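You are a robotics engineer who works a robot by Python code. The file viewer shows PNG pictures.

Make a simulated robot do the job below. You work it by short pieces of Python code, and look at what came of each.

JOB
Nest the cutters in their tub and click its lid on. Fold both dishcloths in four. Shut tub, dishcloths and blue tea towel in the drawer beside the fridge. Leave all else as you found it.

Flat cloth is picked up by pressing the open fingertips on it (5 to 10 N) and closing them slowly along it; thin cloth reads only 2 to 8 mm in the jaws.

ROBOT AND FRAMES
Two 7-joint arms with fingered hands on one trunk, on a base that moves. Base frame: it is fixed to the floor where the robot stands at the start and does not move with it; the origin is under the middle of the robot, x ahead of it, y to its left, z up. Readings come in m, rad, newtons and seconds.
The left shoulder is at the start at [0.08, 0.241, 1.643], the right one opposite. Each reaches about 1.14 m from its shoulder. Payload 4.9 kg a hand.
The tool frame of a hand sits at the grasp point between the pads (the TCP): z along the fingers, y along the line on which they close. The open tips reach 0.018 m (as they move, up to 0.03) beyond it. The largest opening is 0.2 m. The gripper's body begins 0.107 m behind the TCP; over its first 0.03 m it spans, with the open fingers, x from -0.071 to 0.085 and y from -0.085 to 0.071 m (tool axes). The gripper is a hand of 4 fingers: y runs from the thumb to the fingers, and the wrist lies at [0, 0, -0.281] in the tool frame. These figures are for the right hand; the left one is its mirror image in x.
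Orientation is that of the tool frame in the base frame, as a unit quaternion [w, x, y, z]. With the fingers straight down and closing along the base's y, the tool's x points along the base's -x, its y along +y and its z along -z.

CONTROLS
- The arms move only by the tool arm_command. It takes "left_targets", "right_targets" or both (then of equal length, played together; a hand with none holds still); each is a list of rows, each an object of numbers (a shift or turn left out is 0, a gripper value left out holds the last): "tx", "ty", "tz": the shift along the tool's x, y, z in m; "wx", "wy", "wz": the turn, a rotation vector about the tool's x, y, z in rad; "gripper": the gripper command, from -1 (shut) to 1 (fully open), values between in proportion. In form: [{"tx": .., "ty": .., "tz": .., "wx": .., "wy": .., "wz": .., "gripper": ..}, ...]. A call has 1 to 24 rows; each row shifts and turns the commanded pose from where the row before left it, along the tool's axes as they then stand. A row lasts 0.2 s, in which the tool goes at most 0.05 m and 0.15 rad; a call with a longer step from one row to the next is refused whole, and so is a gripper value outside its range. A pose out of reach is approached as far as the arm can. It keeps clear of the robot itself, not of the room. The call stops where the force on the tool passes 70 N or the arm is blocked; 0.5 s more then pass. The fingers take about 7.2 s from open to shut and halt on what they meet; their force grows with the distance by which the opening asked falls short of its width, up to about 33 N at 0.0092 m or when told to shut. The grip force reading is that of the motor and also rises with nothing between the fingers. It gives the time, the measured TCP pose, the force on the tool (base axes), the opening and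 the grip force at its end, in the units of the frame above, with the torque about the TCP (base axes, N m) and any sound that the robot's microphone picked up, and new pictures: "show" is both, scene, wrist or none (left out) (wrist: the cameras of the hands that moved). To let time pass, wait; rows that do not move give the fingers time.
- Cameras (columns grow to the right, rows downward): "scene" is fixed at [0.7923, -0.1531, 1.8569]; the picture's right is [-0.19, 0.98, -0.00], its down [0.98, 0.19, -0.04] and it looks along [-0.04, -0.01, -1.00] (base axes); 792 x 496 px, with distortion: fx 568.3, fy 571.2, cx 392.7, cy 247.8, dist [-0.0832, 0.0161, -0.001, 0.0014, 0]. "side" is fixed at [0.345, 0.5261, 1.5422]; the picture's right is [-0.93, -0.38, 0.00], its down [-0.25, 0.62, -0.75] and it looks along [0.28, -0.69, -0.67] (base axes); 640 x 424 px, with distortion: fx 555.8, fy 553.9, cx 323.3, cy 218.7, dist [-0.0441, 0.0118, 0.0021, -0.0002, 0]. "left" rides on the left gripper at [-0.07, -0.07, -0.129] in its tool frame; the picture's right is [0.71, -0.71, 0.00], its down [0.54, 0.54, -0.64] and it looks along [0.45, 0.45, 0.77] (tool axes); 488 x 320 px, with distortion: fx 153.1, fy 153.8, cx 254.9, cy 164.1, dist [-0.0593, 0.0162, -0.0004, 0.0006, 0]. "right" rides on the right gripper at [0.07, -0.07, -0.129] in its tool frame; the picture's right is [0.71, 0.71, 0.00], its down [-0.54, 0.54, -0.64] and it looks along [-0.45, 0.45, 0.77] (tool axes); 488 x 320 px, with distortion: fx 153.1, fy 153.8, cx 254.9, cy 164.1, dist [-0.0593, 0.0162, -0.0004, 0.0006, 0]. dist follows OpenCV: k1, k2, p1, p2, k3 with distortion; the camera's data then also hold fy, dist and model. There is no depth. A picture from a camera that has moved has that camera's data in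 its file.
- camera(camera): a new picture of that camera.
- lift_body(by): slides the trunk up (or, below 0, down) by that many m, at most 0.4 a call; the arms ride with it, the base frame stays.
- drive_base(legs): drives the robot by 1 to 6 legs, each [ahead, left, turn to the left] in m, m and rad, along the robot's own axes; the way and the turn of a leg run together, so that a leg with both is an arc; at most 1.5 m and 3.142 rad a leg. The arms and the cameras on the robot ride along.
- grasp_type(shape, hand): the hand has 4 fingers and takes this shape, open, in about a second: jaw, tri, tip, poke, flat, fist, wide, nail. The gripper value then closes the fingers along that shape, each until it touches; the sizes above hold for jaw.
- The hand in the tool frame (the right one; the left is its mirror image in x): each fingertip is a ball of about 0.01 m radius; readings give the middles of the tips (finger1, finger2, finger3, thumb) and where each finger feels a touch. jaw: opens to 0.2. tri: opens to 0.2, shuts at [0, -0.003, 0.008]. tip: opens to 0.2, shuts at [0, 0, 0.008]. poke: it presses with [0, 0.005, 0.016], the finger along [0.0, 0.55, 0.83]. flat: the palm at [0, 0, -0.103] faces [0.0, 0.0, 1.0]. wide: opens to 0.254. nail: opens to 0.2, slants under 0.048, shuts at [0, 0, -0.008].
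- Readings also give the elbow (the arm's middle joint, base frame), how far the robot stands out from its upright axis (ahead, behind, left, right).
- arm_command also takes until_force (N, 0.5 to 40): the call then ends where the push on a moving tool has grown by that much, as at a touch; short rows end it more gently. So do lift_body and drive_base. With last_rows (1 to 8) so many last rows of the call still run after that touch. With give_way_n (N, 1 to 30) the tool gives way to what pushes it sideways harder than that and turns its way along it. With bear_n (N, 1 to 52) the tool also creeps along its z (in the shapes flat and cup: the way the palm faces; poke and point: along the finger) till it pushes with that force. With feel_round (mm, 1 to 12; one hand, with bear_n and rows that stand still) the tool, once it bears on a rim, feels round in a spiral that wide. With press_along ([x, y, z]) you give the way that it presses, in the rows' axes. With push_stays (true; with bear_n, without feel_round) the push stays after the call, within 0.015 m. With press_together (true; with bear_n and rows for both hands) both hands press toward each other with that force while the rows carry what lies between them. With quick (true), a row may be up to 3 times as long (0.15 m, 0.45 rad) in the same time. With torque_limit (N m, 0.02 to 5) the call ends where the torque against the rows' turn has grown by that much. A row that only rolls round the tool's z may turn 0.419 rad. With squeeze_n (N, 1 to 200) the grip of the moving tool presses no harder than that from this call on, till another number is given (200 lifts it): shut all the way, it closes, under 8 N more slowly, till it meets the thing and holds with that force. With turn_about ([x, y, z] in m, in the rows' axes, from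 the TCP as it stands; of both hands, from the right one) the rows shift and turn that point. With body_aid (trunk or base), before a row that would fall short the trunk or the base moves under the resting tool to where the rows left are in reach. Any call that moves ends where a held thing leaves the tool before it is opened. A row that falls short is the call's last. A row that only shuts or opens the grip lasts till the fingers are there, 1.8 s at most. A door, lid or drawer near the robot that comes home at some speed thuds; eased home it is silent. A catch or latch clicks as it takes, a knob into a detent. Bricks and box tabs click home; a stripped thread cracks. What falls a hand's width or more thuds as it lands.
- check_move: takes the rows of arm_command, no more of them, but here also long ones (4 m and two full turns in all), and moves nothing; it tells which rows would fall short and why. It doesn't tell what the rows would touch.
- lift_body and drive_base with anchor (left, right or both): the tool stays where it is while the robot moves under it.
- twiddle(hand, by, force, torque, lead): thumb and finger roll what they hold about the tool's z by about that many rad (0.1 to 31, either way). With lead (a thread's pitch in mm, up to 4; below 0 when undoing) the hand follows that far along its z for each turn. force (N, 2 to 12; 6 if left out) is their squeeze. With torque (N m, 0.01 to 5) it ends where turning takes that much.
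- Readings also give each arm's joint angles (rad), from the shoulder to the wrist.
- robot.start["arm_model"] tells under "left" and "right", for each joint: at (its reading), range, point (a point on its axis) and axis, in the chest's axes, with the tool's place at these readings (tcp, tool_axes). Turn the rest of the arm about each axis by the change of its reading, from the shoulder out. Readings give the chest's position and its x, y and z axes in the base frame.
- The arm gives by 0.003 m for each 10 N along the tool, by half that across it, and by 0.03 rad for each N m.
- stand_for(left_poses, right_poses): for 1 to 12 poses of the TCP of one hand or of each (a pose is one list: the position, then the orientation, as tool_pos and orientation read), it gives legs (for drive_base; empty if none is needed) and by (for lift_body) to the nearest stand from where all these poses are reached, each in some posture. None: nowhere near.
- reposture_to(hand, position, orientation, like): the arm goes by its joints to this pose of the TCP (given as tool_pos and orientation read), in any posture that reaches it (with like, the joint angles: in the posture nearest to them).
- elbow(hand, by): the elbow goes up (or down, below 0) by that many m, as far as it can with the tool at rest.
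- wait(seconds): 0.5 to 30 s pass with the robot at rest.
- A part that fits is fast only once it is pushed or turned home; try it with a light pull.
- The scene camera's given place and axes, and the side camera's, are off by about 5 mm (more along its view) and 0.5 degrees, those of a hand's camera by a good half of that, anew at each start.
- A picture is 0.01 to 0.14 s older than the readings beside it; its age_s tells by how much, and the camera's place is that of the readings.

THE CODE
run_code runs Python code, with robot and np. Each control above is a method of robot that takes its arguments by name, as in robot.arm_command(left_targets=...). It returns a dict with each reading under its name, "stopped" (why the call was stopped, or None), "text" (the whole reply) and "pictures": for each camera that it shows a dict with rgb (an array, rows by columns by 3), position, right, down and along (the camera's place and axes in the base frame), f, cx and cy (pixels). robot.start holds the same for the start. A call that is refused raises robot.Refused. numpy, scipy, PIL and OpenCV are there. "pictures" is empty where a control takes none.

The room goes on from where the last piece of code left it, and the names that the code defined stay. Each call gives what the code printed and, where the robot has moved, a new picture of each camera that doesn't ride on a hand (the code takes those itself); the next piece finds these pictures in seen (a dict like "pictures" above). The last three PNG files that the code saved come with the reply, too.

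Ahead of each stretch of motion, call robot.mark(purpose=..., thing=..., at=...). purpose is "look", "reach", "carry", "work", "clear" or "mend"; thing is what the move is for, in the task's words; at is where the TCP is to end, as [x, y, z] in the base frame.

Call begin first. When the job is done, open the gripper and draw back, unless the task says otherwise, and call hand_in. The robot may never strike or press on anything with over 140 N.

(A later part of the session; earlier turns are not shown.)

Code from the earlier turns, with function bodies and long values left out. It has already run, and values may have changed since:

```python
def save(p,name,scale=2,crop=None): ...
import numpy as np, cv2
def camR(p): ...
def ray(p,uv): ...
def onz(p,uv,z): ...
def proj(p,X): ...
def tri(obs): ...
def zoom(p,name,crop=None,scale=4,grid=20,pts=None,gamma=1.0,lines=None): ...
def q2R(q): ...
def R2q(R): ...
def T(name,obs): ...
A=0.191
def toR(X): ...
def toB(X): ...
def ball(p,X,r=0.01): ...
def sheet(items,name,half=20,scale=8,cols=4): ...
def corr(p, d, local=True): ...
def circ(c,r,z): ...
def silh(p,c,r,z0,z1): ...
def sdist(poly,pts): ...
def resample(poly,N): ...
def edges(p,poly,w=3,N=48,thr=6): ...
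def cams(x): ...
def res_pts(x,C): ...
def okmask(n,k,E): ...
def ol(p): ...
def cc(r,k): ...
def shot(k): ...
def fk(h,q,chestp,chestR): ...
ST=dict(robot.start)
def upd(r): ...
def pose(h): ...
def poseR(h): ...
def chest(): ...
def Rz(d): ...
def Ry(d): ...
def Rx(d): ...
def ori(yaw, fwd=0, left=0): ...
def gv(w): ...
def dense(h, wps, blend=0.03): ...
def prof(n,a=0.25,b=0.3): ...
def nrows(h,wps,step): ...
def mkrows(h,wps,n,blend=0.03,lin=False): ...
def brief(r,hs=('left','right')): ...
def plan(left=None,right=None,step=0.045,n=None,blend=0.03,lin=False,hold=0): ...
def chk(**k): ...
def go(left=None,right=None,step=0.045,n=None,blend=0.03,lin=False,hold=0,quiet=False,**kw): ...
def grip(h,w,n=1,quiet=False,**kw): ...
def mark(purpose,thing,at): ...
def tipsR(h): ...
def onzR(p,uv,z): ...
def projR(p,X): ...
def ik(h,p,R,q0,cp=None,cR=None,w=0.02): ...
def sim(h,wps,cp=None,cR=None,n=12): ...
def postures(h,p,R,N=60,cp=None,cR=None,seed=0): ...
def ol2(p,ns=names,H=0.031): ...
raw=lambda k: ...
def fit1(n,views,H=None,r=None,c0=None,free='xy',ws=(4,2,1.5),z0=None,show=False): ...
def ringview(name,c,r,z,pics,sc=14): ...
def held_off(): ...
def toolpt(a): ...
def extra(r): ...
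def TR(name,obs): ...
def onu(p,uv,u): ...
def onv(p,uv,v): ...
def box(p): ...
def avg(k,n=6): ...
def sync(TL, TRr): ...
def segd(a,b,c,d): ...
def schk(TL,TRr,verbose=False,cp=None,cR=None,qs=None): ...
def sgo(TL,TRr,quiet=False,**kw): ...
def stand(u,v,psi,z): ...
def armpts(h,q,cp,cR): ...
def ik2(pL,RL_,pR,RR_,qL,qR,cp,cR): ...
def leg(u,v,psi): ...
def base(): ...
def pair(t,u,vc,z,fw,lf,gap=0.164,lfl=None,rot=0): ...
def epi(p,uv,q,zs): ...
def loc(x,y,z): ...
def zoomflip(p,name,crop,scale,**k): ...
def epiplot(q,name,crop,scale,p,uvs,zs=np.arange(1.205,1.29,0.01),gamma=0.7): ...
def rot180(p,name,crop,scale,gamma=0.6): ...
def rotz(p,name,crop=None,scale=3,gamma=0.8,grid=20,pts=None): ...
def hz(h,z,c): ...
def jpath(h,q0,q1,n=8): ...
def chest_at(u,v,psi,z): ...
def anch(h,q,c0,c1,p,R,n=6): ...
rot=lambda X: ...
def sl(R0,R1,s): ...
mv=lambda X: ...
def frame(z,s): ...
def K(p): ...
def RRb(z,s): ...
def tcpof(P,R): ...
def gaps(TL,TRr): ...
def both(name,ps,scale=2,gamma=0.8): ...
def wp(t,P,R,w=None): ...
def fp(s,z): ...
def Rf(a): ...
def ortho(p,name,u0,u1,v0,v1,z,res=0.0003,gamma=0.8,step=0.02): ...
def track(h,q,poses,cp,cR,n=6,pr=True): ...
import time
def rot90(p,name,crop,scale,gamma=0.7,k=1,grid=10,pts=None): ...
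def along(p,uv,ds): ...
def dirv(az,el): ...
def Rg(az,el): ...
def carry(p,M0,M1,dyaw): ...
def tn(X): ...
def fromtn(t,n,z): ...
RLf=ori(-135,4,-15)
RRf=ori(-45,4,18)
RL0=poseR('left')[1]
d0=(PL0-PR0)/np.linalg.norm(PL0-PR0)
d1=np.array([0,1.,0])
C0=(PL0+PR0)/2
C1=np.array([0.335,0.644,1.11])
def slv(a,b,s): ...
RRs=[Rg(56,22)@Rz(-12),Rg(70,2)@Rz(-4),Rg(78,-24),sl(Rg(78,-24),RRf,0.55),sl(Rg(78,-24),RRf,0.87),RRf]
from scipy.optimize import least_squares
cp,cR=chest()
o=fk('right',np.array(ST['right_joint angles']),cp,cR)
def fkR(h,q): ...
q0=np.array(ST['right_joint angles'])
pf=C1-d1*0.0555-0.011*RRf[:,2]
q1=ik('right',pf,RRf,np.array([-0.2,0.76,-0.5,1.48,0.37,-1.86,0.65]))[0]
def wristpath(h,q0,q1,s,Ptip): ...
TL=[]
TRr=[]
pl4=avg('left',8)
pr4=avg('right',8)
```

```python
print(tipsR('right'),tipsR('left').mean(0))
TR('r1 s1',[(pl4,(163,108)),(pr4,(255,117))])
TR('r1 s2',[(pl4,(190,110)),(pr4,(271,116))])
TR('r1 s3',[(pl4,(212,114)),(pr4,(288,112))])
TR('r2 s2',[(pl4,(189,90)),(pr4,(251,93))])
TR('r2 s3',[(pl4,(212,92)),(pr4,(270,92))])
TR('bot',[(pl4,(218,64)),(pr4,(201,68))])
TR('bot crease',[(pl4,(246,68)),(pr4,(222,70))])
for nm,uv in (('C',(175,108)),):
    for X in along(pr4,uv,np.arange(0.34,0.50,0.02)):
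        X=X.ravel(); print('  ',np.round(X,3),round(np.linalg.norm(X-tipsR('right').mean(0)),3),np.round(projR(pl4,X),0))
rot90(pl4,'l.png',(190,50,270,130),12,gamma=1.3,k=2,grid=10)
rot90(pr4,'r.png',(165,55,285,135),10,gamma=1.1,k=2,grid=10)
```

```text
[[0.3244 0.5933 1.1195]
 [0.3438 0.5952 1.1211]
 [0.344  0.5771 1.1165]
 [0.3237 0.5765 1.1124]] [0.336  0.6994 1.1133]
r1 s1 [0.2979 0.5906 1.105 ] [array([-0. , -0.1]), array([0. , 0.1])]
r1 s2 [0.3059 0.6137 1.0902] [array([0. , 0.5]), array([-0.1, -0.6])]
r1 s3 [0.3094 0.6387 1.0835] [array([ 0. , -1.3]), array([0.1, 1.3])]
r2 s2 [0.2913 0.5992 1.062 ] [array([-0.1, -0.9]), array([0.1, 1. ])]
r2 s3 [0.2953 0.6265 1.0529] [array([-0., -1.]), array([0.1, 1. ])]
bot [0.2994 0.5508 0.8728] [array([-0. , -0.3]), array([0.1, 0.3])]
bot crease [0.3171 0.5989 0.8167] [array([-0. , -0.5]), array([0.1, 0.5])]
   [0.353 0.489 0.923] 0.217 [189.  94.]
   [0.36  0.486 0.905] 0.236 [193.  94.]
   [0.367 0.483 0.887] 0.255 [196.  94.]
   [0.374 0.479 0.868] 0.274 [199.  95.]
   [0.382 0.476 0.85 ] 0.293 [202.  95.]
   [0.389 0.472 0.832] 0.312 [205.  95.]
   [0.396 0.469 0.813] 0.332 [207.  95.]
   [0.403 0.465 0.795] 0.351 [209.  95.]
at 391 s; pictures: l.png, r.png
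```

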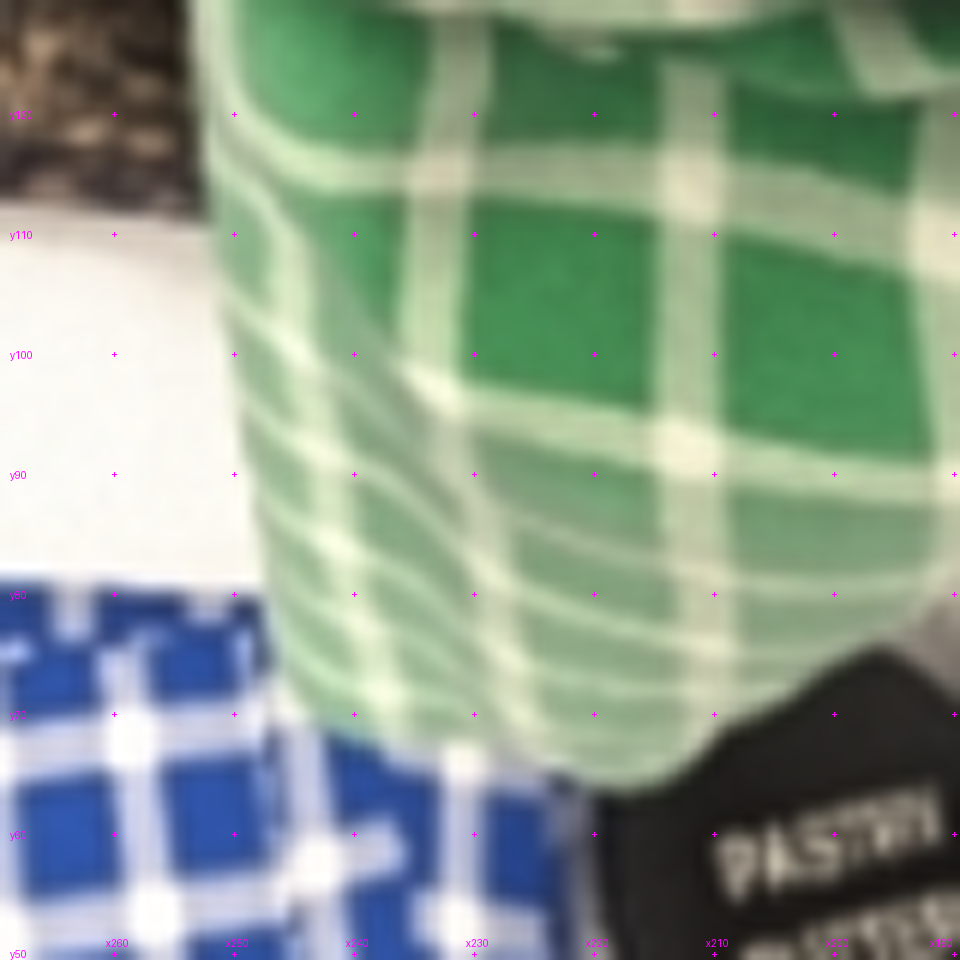

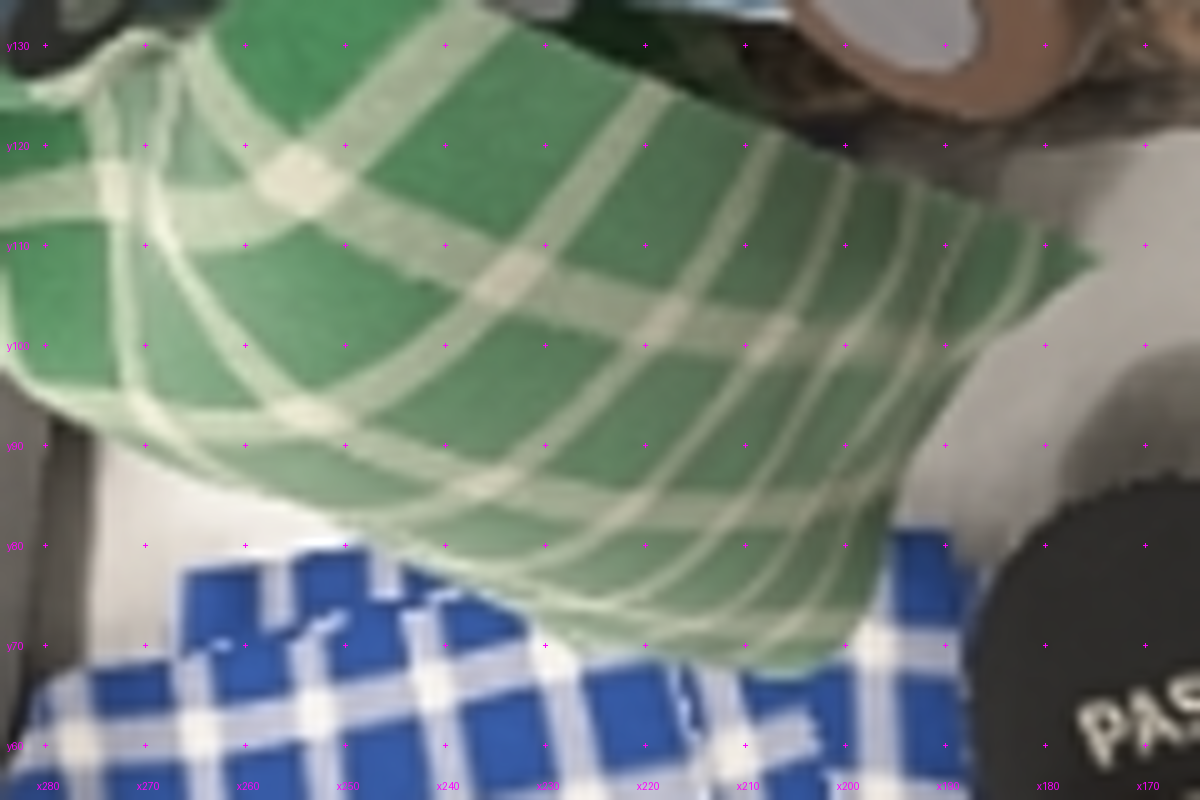

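```python
PLa=np.array([0.305,0.705,1.145]); PRa=np.array([0.305,0.584,1.145])
TL=[wp(6,PLa,RLf)]; TRr=[wp(6,PRa,RRf)]
r=sgo(TL,TRr)
time.sleep(1.0)
pl4=avg('left',8); pr4=avg('right',8)
rot90(pl4,'l.png',(130,10,350,190),5,gamma=0.9,k=2,grid=20)
rot90(pr4,'r.png',(160,10,380,190),5,gamma=0.7,k=2,grid=20)
```

```text
t=392.9 stopped: None {}
  left pos [0.3044 0.7077 1.1563] F [ 0.8 -5.3 -2.4] w 0.0 gf 21.9 elb [-0.126  0.707  1.476] {}
  right pos [0.305  0.5804 1.1558] F [0.2 2.6 0.2] w 0.0274 gf 21.7 elb [0.343 0.126 1.23 ] {}
at 394 s; pictures: scene, side, l.png, r.png
```

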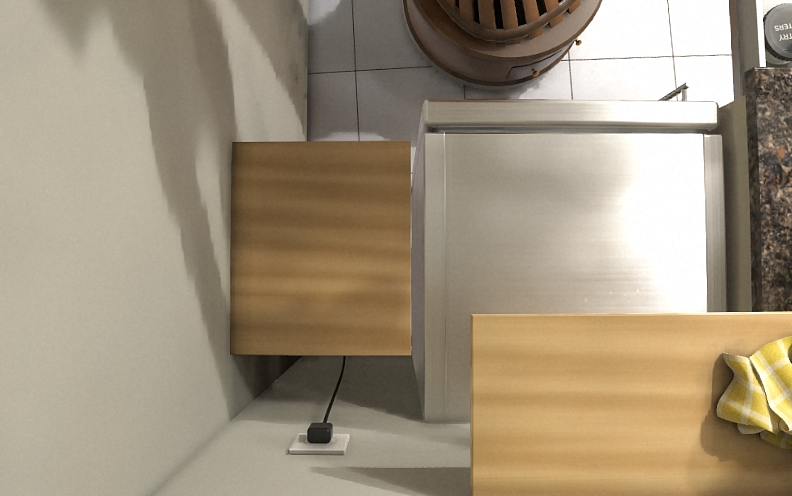

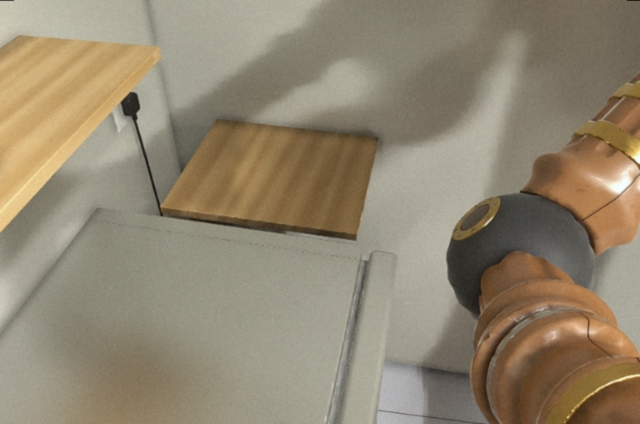

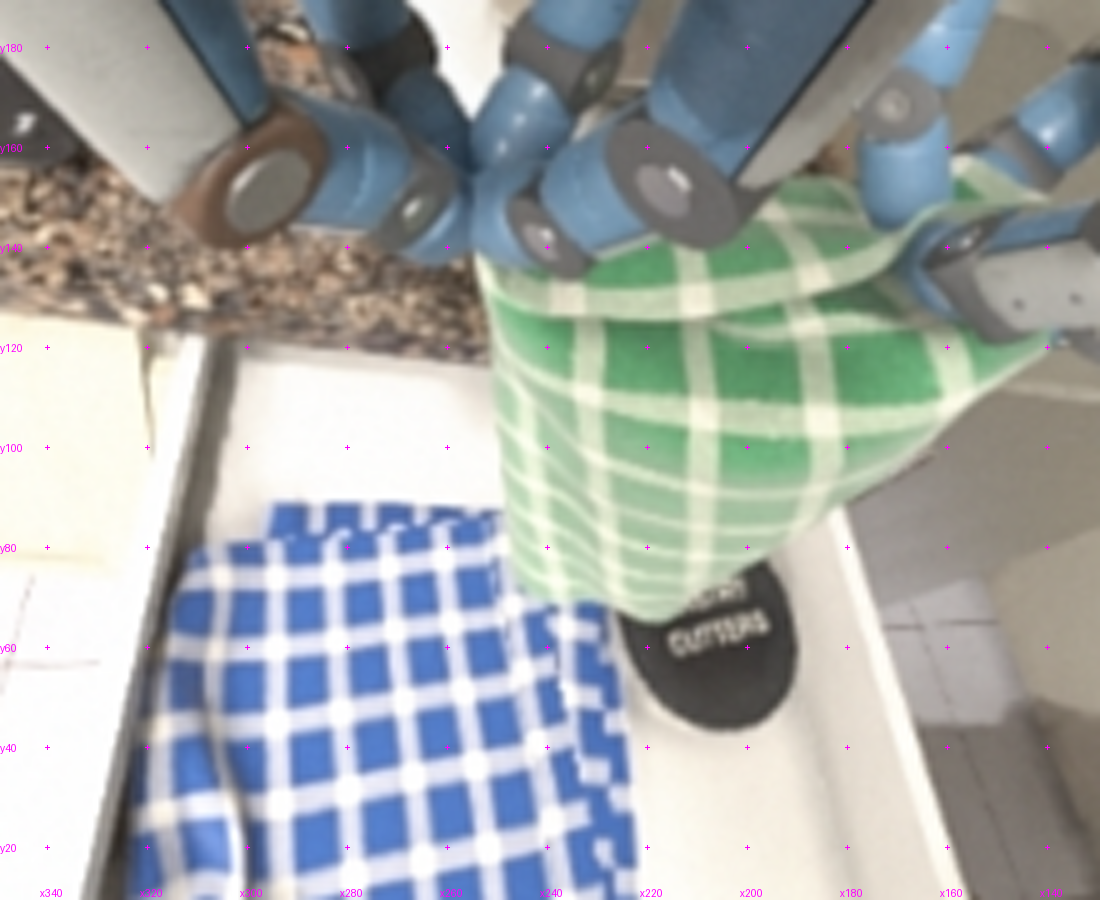

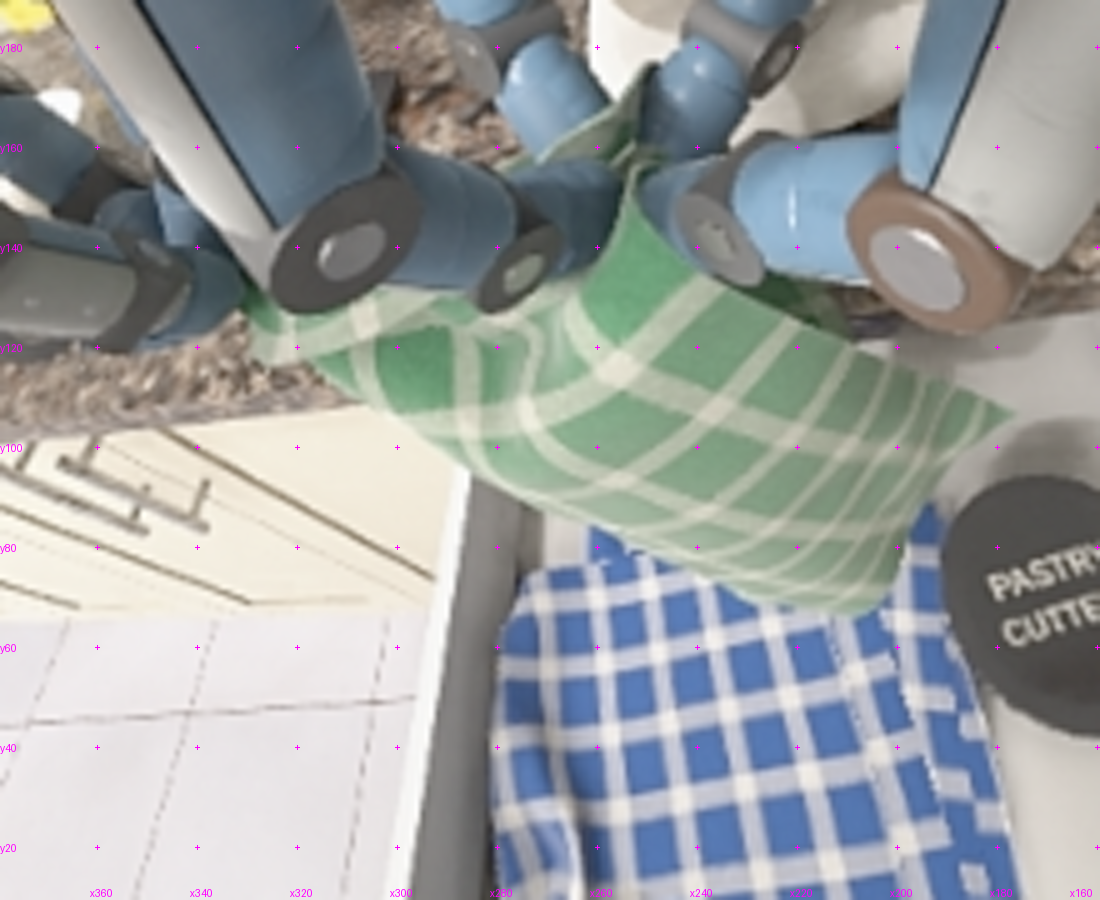

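```python
PLa=np.array([0.32,0.703,1.135]); PRa=np.array([0.32,0.591,1.100])
TL=[wp(6,PLa,RLf)]; TRr=[wp(6,PRa,RRf)]
print(gaps(TL,TRr))
r=sgo(TL,TRr)
time.sleep(1.0)
pl4=avg('left',8); pr4=avg('right',8)
plumb=[PLa-[0,0,d] for d in (0.1,0.2,0.29)]+[PLa-[0,0.148,d] for d in (0.1,0.2,0.29)]
rot90(pl4,'l.png',(130,10,350,190),5,gamma=0.9,k=2,grid=20,pts=[projR(pl4,X) for X in plumb])
rot90(pr4,'r.png',(160,10,380,190),5,gamma=0.7,k=2,grid=20,pts=[projR(pr4,X) for X in plumb])
```

```text
[0.12, 0.119, 0.118, 0.117, 0.117, 0.117]
t=395.7 stopped: None {}
  left pos [0.3193 0.7063 1.1447] F [ 1.2 -1.  -0.3] w 0.0 gf 21.7 elb [-0.111  0.703  1.468] {}
  right pos [0.3191 0.5878 1.1105] F [-1.2 -0.3  1.6] w 0.0274 gf 22.2 elb [0.336 0.116 1.213] {}
at 396 s; pictures: scene, side, l.png, r.png
```

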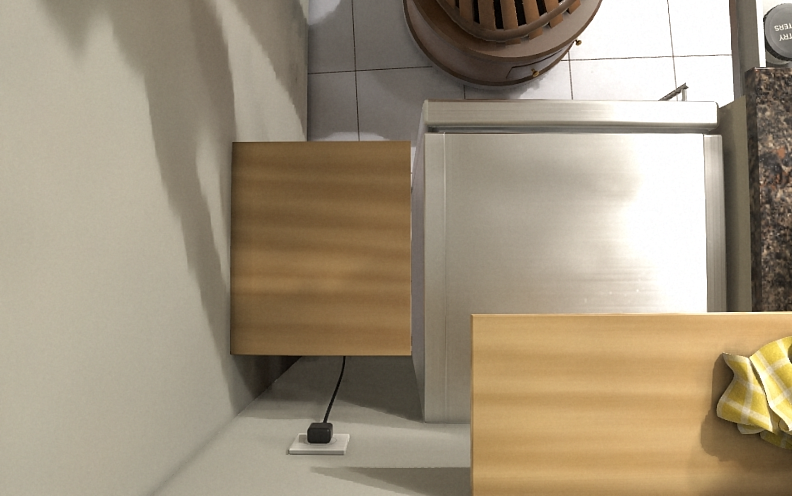

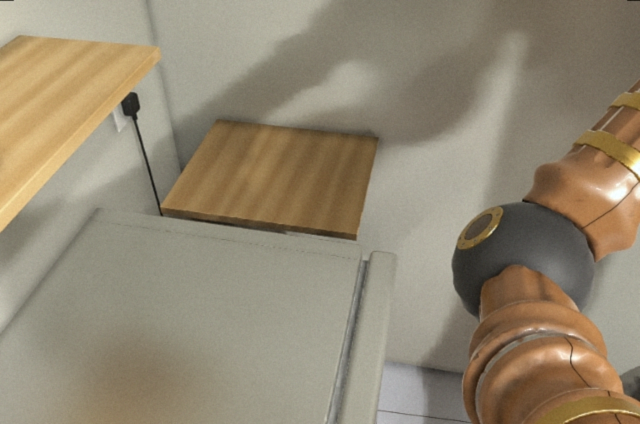

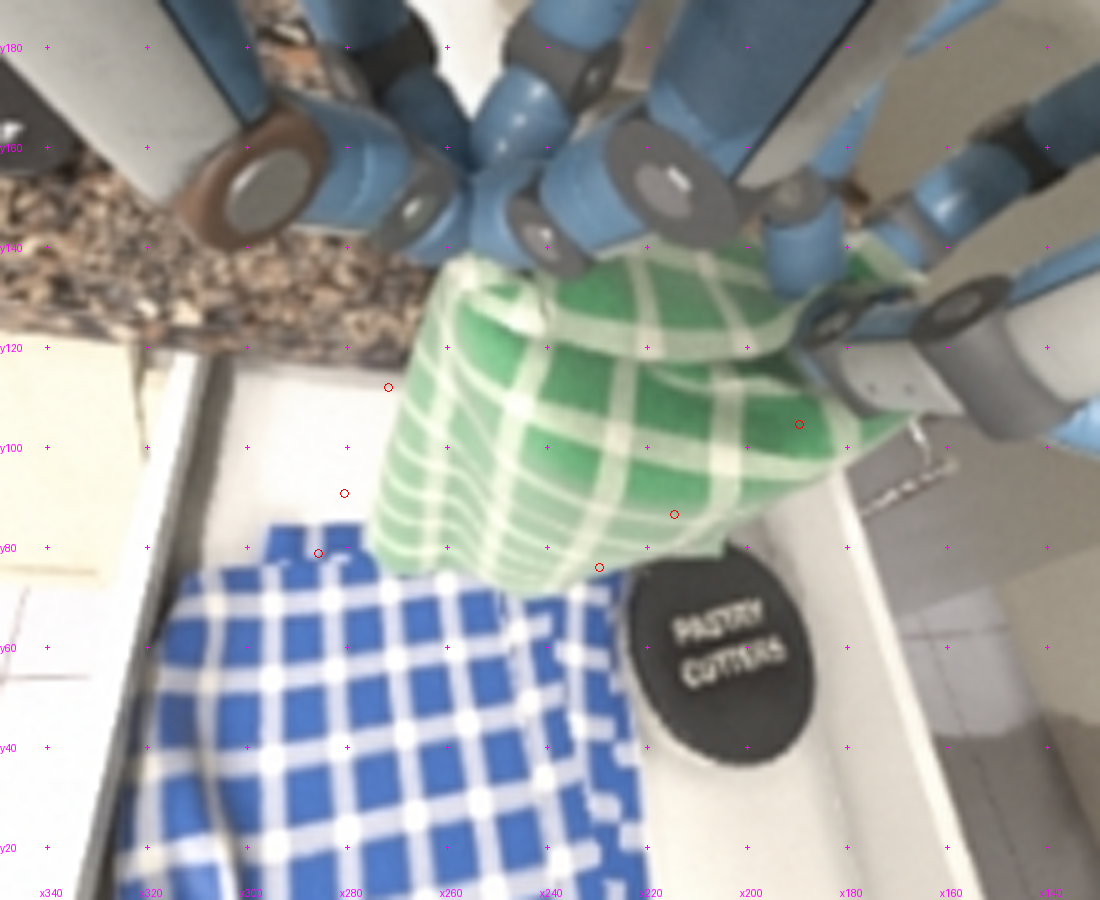

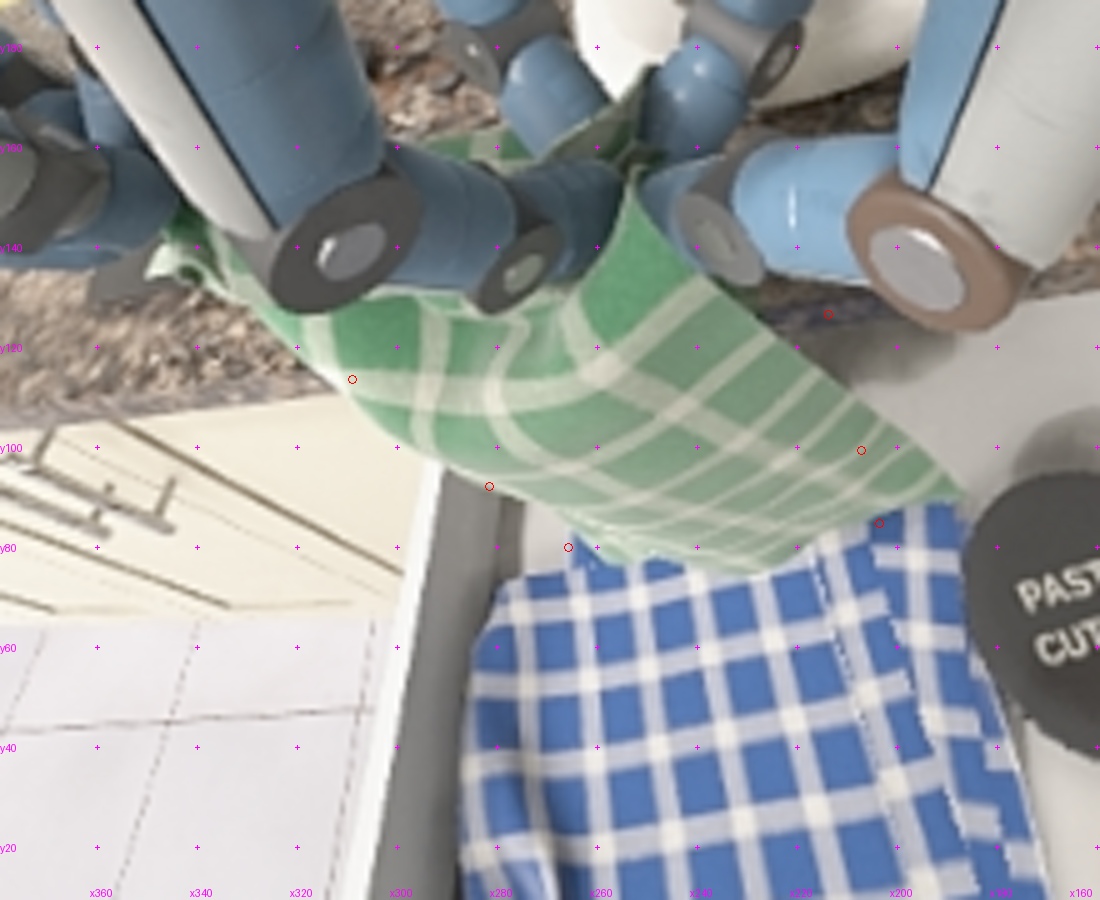

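```python
TR('C',[(pl4,(205,79)),(pr4,(187,90))])
TR('bulge',[(pl4,(245,70.5)),(pr4,(226,75))])
TR('crease',[(pl4,(272,75.5)),(pr4,(256,77))])
TR('r1s2',[(pl4,(204,98)),(pr4,(281,112))])
TR('r1s3',[(pl4,(226,103)),(pr4,(295,111))])
TR('r1s4',[(pl4,(245,109)),(pr4,(315,114))])
TR('r1s1',[(pl4,(180,98)),(pr4,(258,115))])
rot90(pl4,'l.png',(195,60,290,125),11,gamma=1.3,k=2,grid=10)
rot90(pr4,'r.png',(180,65,290,125),10,gamma=1.1,k=2,grid=10)
```

```text
C [0.3083 0.5233 0.9159] [array([-0. , -0.8]), array([0.2, 1.1])]
bulge [0.3009 0.6043 0.8612] [array([ 0. , -0.5]), array([0.1, 0.6])]
crease [0.3086 0.6716 0.8628] [array([ 0.1, -0.6]), array([0. , 0.7])]
r1s2 [0.2842 0.6235 1.0886] [array([ 0. , -0.1]), array([-0. ,  0.1])]
r1s3 [0.2921 0.6481 1.0774] [array([ 0.1, -1. ]), array([-0. ,  1.1])]
r1s4 [0.297  0.6753 1.0807] [array([ 0.1, -0.7]), array([-0. ,  0.7])]
r1s1 [0.2812 0.595  1.0976] [array([ 0. , -1.2]), array([0.1, 1.5])]
at 396 s; pictures: l.png, r.png
```

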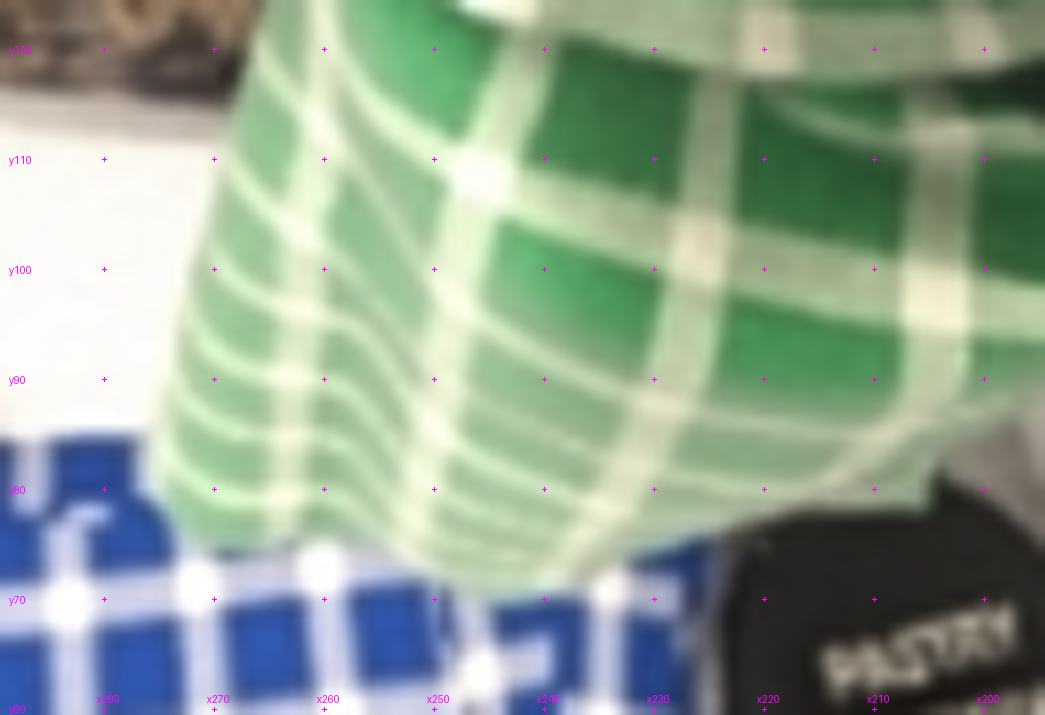

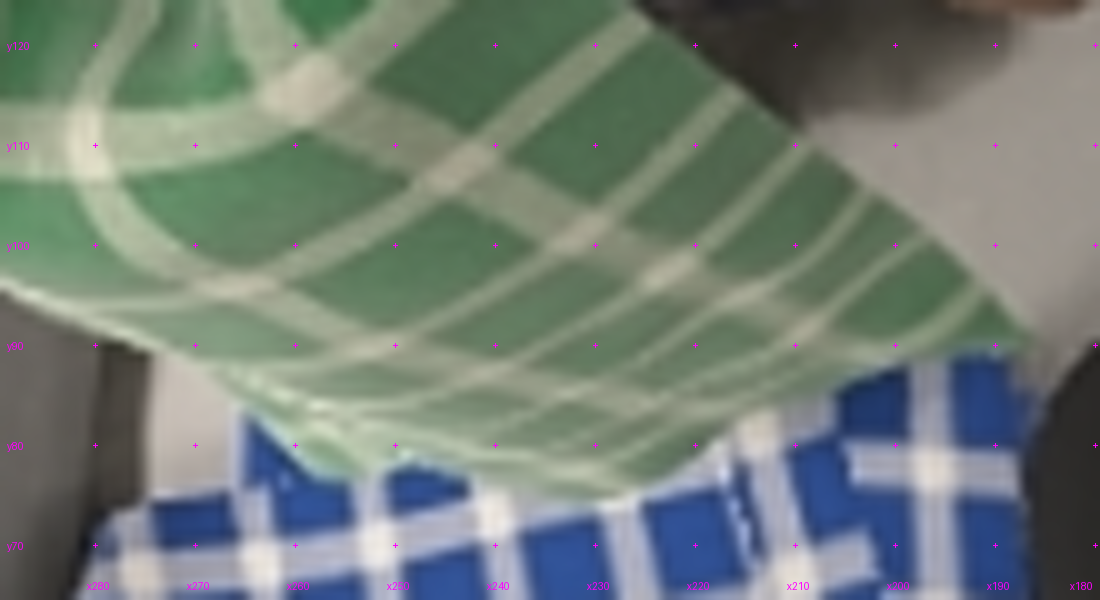

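```python
def hand(h,az,el,cam_az):
    z=dirv(az,el); c=dirv(cam_az,0); c=c-(c@z)*z; c/=np.linalg.norm(c)
    s=np.cross(z,c)
    # camera direction in the tool frame: right (+x,-y)/sqrt2 ; left (-x,-y)/sqrt2
    ct=np.array([1,-1,0.])/2**.5 if h=='right' else np.array([-1,-1,0.])/2**.5
    zt=np.array([0,0,1.]); st=np.cross(zt,ct)
    return np.c_[c,s,z]@np.c_[ct,st,zt].T
print(np.abs(hand('left',0,-90,180)-ori(-135)).max(),np.abs(hand('right',0,-90,180)-ori(-45)).max())
BC=np.array([-0.14,0.022,0])
def pre(P,R,d=36): return BC+Rz(d)@(P-BC), Rz(d)@R
M_1=np.array([0.455,0.115,1.19]); AB_1=np.array([0.375,0.035,1.162])
RL_1=hand('left',-40,-62,135); RR_1=hand('right',40,-55,150)
pL,RL_=pre(M_1,RL_1); pR_,RR_=pre(AB_1,RR_1)
print(pL,pR_)
PLc=poseR('left')[0]+0.011*poseR('left')[1][:,2]; PRc=poseR('right')[0]+0.011*poseR('right')[1][:,2]
TL=[wp(5,(PLc+pL)/2+[-0.012,0,0.015],sl(poseR('left')[1],RL_,0.5)),wp(10,pL,RL_)]
TRr=[wp(5,(PRc+pR_)/2+[-0.012,0,0.015],sl(poseR('right')[1],RR_,0.5)),wp(10,pR_,RR_)]
qs=schk(TL,TRr,True); print(gaps(TL,TRr))
cp,cR=chest_at(-0.14,0.022,0,1.48)
RL_2=hand('left',-110,-80,100); RR_2=hand('right',10,-55,100)
seqL=[(M_1,RL_1),(np.array([0.675,-0.125,1.16]),RL_2),(np.array([0.675,0.15,0.872]),RL_2)]
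seqR=[(AB_1,RR_1),(np.array([0.563,-0.13,1.135]),RR_2),(np.array([0.563,0.125,0.872]),RR_2)]
track('left',qs['left'],[(tcpof(p,R),R) for p,R in seqL],cp,cR)
track('right',qs['right'],[(tcpof(p,R),R) for p,R in seqR],cp,cR)
```

```text
3.3306690738754696e-16 1.1102230246251565e-16
[0.2867 0.447  1.19  ] [0.269  0.3352 1.162 ]
left 10 max step 0.037 0.069
right 10 max step 0.037 0.038
min hand gap 0.151
['every row is in reach']
1  [0.32 0.7  1.15] [ 0.8  1.6 -1.7  1.4  1.8 -1.4 -0.9] 0.00 el [-0.11  0.71  1.47] | [0.32 0.58 1.11] [ 0.   0.9 -0.9  1.6  0.6 -1.8  0.9] 0.00 el [0.34 0.11 1.21] | 0.28
2  [0.31 0.67 1.16] [ 0.9  1.6 -1.7  1.5  1.8 -1.3 -0.8] 0.00 el [-0.14  0.71  1.47] | [0.31 0.55 1.12] [ 0.1  0.8 -0.9  1.7  0.6 -1.8  0.9] 0.00 el [0.34 0.1  1.19] | 0.28
3  [0.3  0.64 1.17] [ 0.9  1.6 -1.7  1.7  1.7 -1.3 -0.7] 0.00 el [-0.16  0.72  1.48] | [0.3  0.52 1.14] [ 0.1  0.8 -1.   1.9  0.6 -1.8  0.9] 0.00 el [0.34 0.07 1.18] | 0.28
4  [0.29 0.61 1.18] [ 1.   1.6 -1.7  1.8  1.7 -1.2 -0.6] 0.00 el [-0.18  0.72  1.49] | [0.29 0.49 1.15] [ 0.2  0.7 -1.   2.   0.6 -1.9  1. ] 0.00 el [0.33 0.05 1.16] | 0.28
5  [0.29 0.58 1.19] [ 1.   1.6 -1.7  2.   1.6 -1.2 -0.5] 0.00 el [-0.19  0.72  1.49] | [0.28 0.46 1.16] [ 0.2  0.7 -1.   2.1  0.5 -1.9  0.9] 0.00 el [0.32 0.02 1.14] | 0.29
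6  [0.29 0.55 1.19] [ 1.   1.6 -1.7  2.1  1.5 -1.1 -0.4] 0.00 el [-0.19  0.72  1.49] | [0.28 0.43 1.16] [ 0.3  0.6 -1.   2.2  0.5 -1.9  0.9] 0.00 el [ 0.31 -0.    1.13] | 0.29
7  [0.28 0.51 1.19] [ 1.   1.6 -1.7  2.2  1.4 -1.1 -0.3] 0.00 el [-0.19  0.72  1.49] | [0.27 0.39 1.16] [ 0.4  0.5 -1.1  2.3  0.5 -2.   0.9] 0.00 el [ 0.3  -0.03  1.11] | 0.29
8  [0.28 0.48 1.2 ] [ 1.   1.6 -1.7  2.3  1.3 -1.1 -0.2] 0.00 el [-0.18  0.72  1.49] | [0.27 0.36 1.17] [ 0.5  0.5 -1.1  2.4  0.5 -2.   0.8] 0.00 el [ 0.28 -0.05  1.09] | 0.29
9  [0.28 0.46 1.2 ] [ 0.9  1.6 -1.7  2.3  1.2 -1.1 -0.1] 0.00 el [-0.17  0.72  1.48] | [0.27 0.34 1.17] [ 0.6  0.4 -1.1  2.5  0.4 -2.   0.8] 0.00 el [ 0.26 -0.07  1.08] | 0.30
10  [0.28 0.45 1.2 ] [ 0.9  1.6 -1.7  2.3  1.2 -1.1 -0.1] 0.00 el [-0.17  0.72  1.48] | [0.27 0.33 1.17] [ 0.6  0.4 -1.2  2.5  0.4 -2.   0.7] 0.00 el [ 0.25 -0.08  1.07] | 0.30
[0.117, 0.117, 0.117, 0.117, 0.117, 0.116, 0.116, 0.116, 0.117, 0.117]
   left [0.45 0.12 1.2 ] [ 0.93  1.58 -1.67  2.32  1.18 -1.13 -0.1 ] err 0.000 el [0.23 0.6  1.48]
   left [ 0.68 -0.12  1.17] [-0.07  1.53 -1.58  0.73  1.71 -1.46 -1.38] err 0.000 el [0.38 0.19 1.46]
   left [0.68 0.15 0.88] [ 0.32  1.2  -1.73  0.79  1.59 -1.18 -1.71] err 0.000 el [0.34 0.36 1.31]
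   right [0.37 0.03 1.17] [ 0.6   0.39 -1.15  2.5   0.43 -1.97  0.74] err 0.000 el [ 0.11 -0.29  1.08]
   right [ 0.56 -0.13  1.14] [ 0.63  0.47 -0.9   2.16  0.29 -1.82  1.11] err 0.000 el [ 0.14 -0.32  1.1 ]
   right [0.56 0.12 0.88] [ 0.2   0.4  -1.08  1.56 -0.05 -1.29  1.54] err 0.000 el [ 0.13 -0.22  1.08]
at 396 s; pictures: scene, side
```

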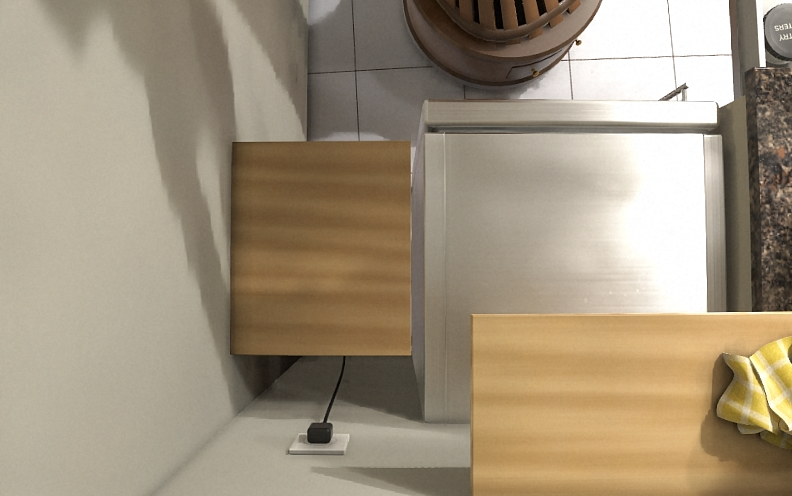

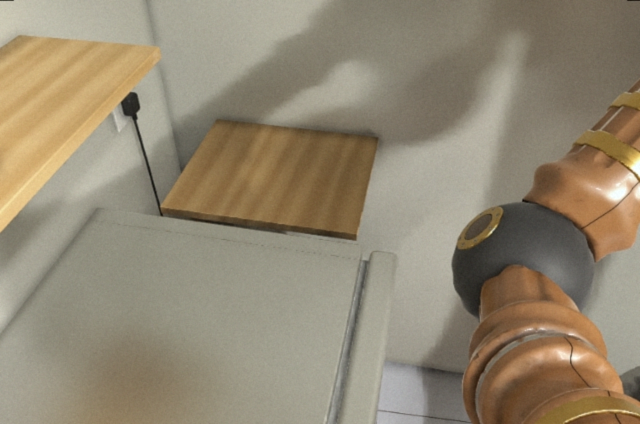

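```python
M_1=np.array([0.457,0.125,1.18]); AB_1=np.array([0.398,0.028,1.152])
RL_1=hand('left',-40,-60,135); RR_1=hand('right',48,-48,150)
pL,RL_=pre(M_1,RL_1); pR_,RR_=pre(AB_1,RR_1)
TL=[wp(5,(PLc+pL)/2+[-0.012,0,0.015],sl(poseR('left')[1],RL_,0.5)),wp(10,pL,RL_)]
TRr=[wp(5,(PRc+pR_)/2+[-0.012,0,0.015],sl(poseR('right')[1],RR_,0.5)),wp(10,pR_,RR_)]
qs=schk(TL,TRr,False); print(qs,gaps(TL,TRr))
mark('mend','green dishcloth',[0.675,0.15,0.885])
r=sgo(TL,TRr)
r=robot.elbow(hand='left',by=-0.2); upd(r); brief(r)
print(ST['left_joint angles'],ST['right_joint angles'],ST['stands out'])
```

```text
left 10 max step 0.035 0.073
right 10 max step 0.035 0.055
min hand gap 0.151
['every row is in reach']
None [0.117, 0.117, 0.117, 0.117, 0.117, 0.117, 0.117, 0.117, 0.117, 0.117]
t=398.6 stopped: None {}
  left pos [0.2782 0.4562 1.1917] F [-0.1 -0.2 -0.4] w 0.0 gf 21.8 elb [-0.191  0.715  1.478] {}
  right pos [0.2924 0.3352 1.16  ] F [-0.6  0.9  0.5] w 0.0274 gf 22.4 elb [ 0.183 -0.102  1.046] {}
t=400.8 stopped: None {}
  left pos [0.2775 0.4565 1.1914] F [1.3 0.8 0.9] w 0.0 gf 22.0 elb [-0.193  0.673  1.292] {}
  right pos [0.2924 0.3354 1.1601] F [-1.1 -0.3  1.1] w 0.0274 gf 22.1 elb [ 0.183 -0.102  1.047] {}
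[0.993, 1.124, -1.466, 2.367, 1.025, -1.513, -0.325] [0.754, 0.209, -1.121, 2.491, 0.485, -1.826, 0.517] [0.63, 0.3, 0.65, 0.37]
at 401 s; pictures: scene, side
```

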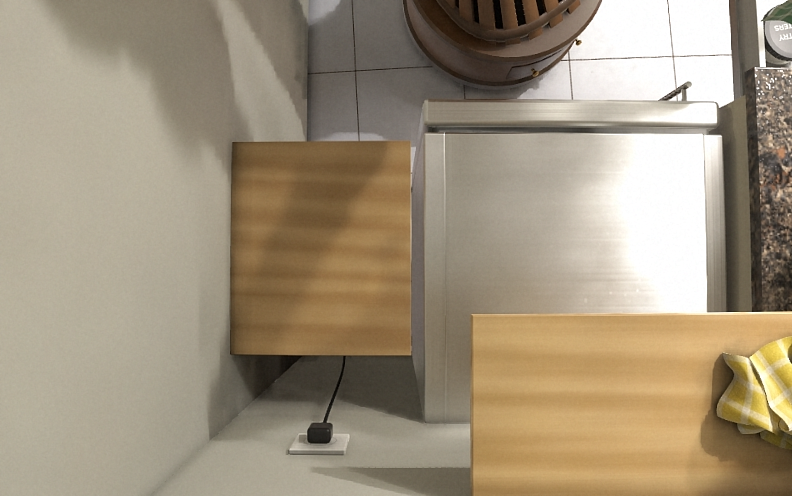

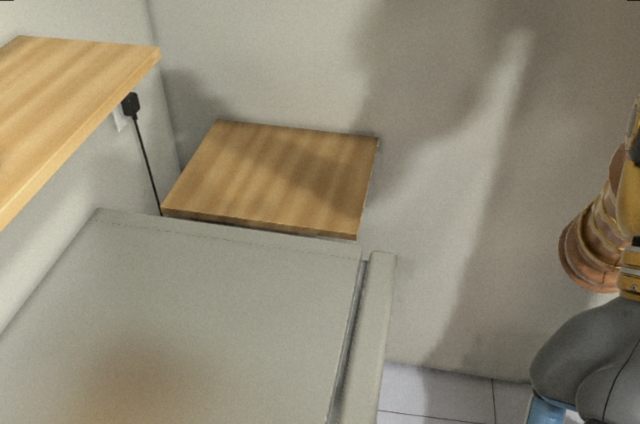

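```python
r=robot.drive_base(legs=[leg(-0.14,0.022,0)]); upd(r); brief(r); print(base())
RL_2=hand('left',-110,-80,100); RR_2=hand('right',10,-55,100)
PL=poseR('left')[0]+0.011*poseR('left')[1][:,2]; PR=poseR('right')[0]+0.011*poseR('right')[1][:,2]
print(PL,PR)
RL0=poseR('left')[1]; RR0=poseR('right')[1]
def pr_(C,az,dz,L=0.116):
    h=np.sqrt(L*L-dz*dz); d=dirv(az,0)*h+np.array([0,0,dz]); return C+d/2,C-d/2
TL=[];TRr=[]
for k,C,az,s in ((4,[0.49,0.0,1.175],40,0.3),(8,[0.565,-0.08,1.172],18,0.7),(12,[0.612,-0.12,1.16],0,1.0)):
    a,b=pr_(np.array(C),az,0.028)
    TL.append(wp(k,a,sl(RL0,RL_2,s))); TRr.append(wp(k,b,sl(RR0,RR_2,s)))
schk(TL,TRr,True); print(gaps(TL,TRr))
```

```text
t=403.3 stopped: None {}
  left pos [0.4482 0.1437 1.1917] F [ 0.9 -1.6 -0.1] w 0.0 gf 21.9 elb [0.186 0.589 1.292] {}
  right pos [0.3912 0.0358 1.1601] F [0.5 0.4 2.5] w 0.027 gf 22.5 elb [ 0.052 -0.261  1.047] {}
(array([-0.1393,  0.0231]), np.float64(0.859436692696234), 1.4807)
[0.4525 0.1403 1.1822] [0.396  0.0414 1.1519]
left 12 max step 0.044 0.08
right 12 max step 0.03 0.088
min hand gap 0.155
['every row is in reach']
1  [0.46 0.13 1.19] [ 0.9  1.1 -1.5  2.3  1.  -1.5 -0.3] 0.00 el [0.2  0.58 1.3 ] | [0.4  0.03 1.16] [ 0.8  0.2 -1.1  2.5  0.5 -1.8  0.5] 0.00 el [ 0.05 -0.26  1.05] | 0.35
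2  [0.48 0.1  1.2 ] [ 0.8  1.2 -1.4  2.2  1.1 -1.5 -0.4] 0.00 el [0.24 0.56 1.31] | [0.41 0.01 1.16] [ 0.8  0.2 -1.1  2.5  0.5 -1.8  0.6] 0.00 el [ 0.06 -0.27  1.05] | 0.34
3  [0.51 0.07 1.2 ] [ 0.7  1.2 -1.4  2.1  1.1 -1.5 -0.4] 0.00 el [0.27 0.52 1.33] | [ 0.43 -0.02  1.17] [ 0.8  0.3 -1.   2.5  0.5 -1.8  0.6] 0.00 el [ 0.07 -0.28  1.06] | 0.34
4  [0.53 0.04 1.2 ] [ 0.6  1.2 -1.4  2.   1.2 -1.5 -0.5] 0.00 el [0.3  0.49 1.34] | [ 0.44 -0.04  1.17] [ 0.8  0.3 -1.   2.4  0.5 -1.8  0.7] 0.00 el [ 0.08 -0.29  1.06] | 0.33
5  [0.55 0.01 1.2 ] [ 0.5  1.3 -1.4  1.8  1.2 -1.5 -0.6] 0.00 el [0.32 0.46 1.36] | [ 0.46 -0.06  1.17] [ 0.8  0.3 -1.   2.4  0.5 -1.9  0.7] 0.00 el [ 0.08 -0.3   1.06] | 0.33
6  [ 0.58 -0.01  1.2 ] [ 0.4  1.3 -1.3  1.7  1.3 -1.5 -0.7] 0.00 el [0.34 0.42 1.37] | [ 0.47 -0.07  1.17] [ 0.8  0.3 -1.   2.4  0.5 -1.9  0.8] 0.00 el [ 0.09 -0.3   1.07] | 0.32
7  [ 0.6  -0.04  1.2 ] [ 0.3  1.3 -1.3  1.5  1.3 -1.5 -0.8] 0.00 el [0.36 0.38 1.38] | [ 0.49 -0.09  1.17] [ 0.7  0.4 -0.9  2.4  0.4 -1.9  0.8] 0.00 el [ 0.1  -0.31  1.07] | 0.32
8  [ 0.62 -0.06  1.2 ] [ 0.2  1.4 -1.3  1.4  1.4 -1.5 -0.9] 0.00 el [0.37 0.35 1.4 ] | [ 0.51 -0.1   1.17] [ 0.7  0.4 -0.9  2.3  0.4 -1.9  0.9] 0.00 el [ 0.11 -0.31  1.08] | 0.32
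9  [ 0.63 -0.08  1.19] [ 0.2  1.4 -1.3  1.2  1.4 -1.5 -1. ] 0.00 el [0.38 0.31 1.41] | [ 0.52 -0.11  1.16] [ 0.7  0.4 -0.9  2.3  0.4 -1.9  1. ] 0.00 el [ 0.12 -0.31  1.08] | 0.31
10  [ 0.65 -0.1   1.19] [ 0.   1.4 -1.3  1.   1.4 -1.6 -1.2] 0.00 el [0.38 0.26 1.42] | [ 0.53 -0.11  1.16] [ 0.7  0.4 -0.9  2.3  0.3 -1.9  1. ] 0.00 el [ 0.13 -0.31  1.09] | 0.29
11  [ 0.66 -0.11  1.19] [-0.   1.4 -1.3  0.9  1.4 -1.6 -1.3] 0.00 el [0.38 0.22 1.43] | [ 0.55 -0.12  1.16] [ 0.6  0.5 -0.9  2.2  0.3 -1.9  1.1] 0.00 el [ 0.14 -0.31  1.09] | 0.27
12  [ 0.67 -0.12  1.18] [-0.1  1.4 -1.3  0.8  1.5 -1.6 -1.3] 0.00 el [0.38 0.2  1.43] | [ 0.55 -0.12  1.16] [ 0.6  0.5 -0.9  2.2  0.3 -1.9  1.1] 0.00 el [ 0.15 -0.31  1.09] | 0.26
[0.117, 0.116, 0.116, 0.116, 0.116, 0.116, 0.116, 0.116, 0.115, 0.115, 0.116, 0.116]
at 404 s; pictures: scene, side
```

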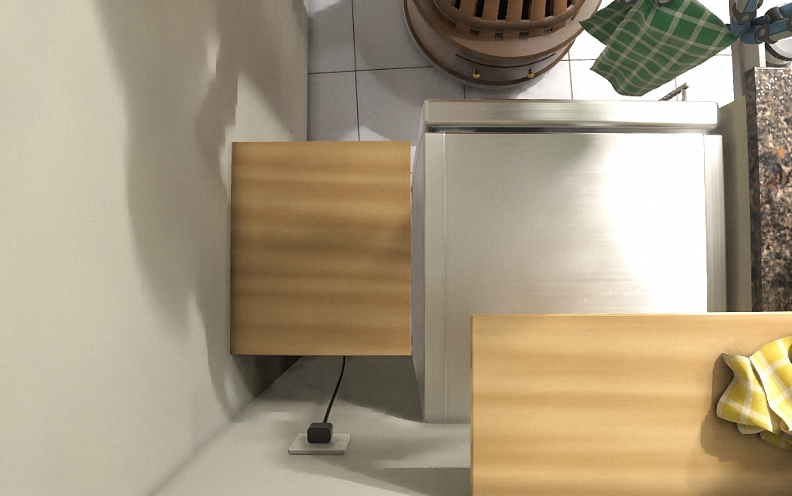

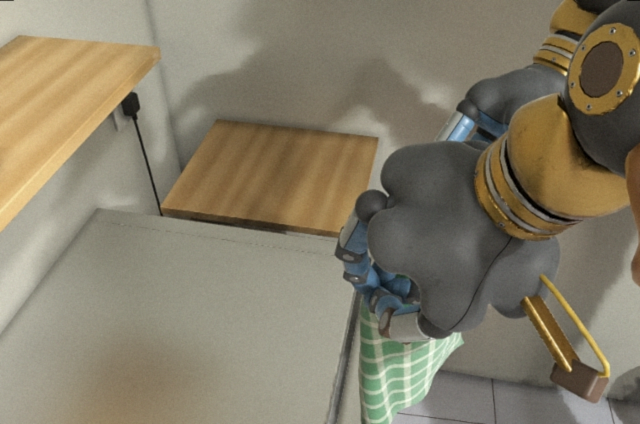

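```python
RL_2=hand('left',-92,-80,100); RR_2=hand('right',10,-54,100)
TL=[];TRr=[]
for k,C,az,s in ((4,[0.495,0.0,1.175],40,0.3),(8,[0.575,-0.08,1.172],18,0.7),(13,[0.63,-0.125,1.155],0,1.0)):
    a,b=pr_(np.array(C),az,0.03)
    TL.append(wp(k,a,sl(RL0,RL_2,s))); TRr.append(wp(k,b,sl(RR0,RR_2,s)))
schk(TL,TRr,False)
r=sgo(TL,TRr)
time.sleep(1.0)
pl=avg('left',6); pr=avg('right',6); ps=avg('scene',3); pd=avg('side',3)
rot90(pl,'l.png',(130,10,380,190),5,gamma=0.9,k=2,grid=20)
rot90(pr,'r.png',(130,10,380,190),5,gamma=0.7,k=2,grid=20)
```

```text
left 13 max step 0.045 0.079
right 13 max step 0.031 0.09
min hand gap 0.154
['every row is in reach']
t=410.4 stopped: None {}
  left pos [ 0.6863 -0.1241  1.1798] F [-0.1 -0.4 -0.6] w 0.0 gf 22.0 elb [0.378 0.208 1.43 ] {}
  right pos [ 0.5681 -0.1279  1.1486] F [ 1.5  0.9 -0.5] w 0.0268 gf 21.9 elb [ 0.146 -0.316  1.092] {}
at 412 s; pictures: scene, side, l.png, r.png
```

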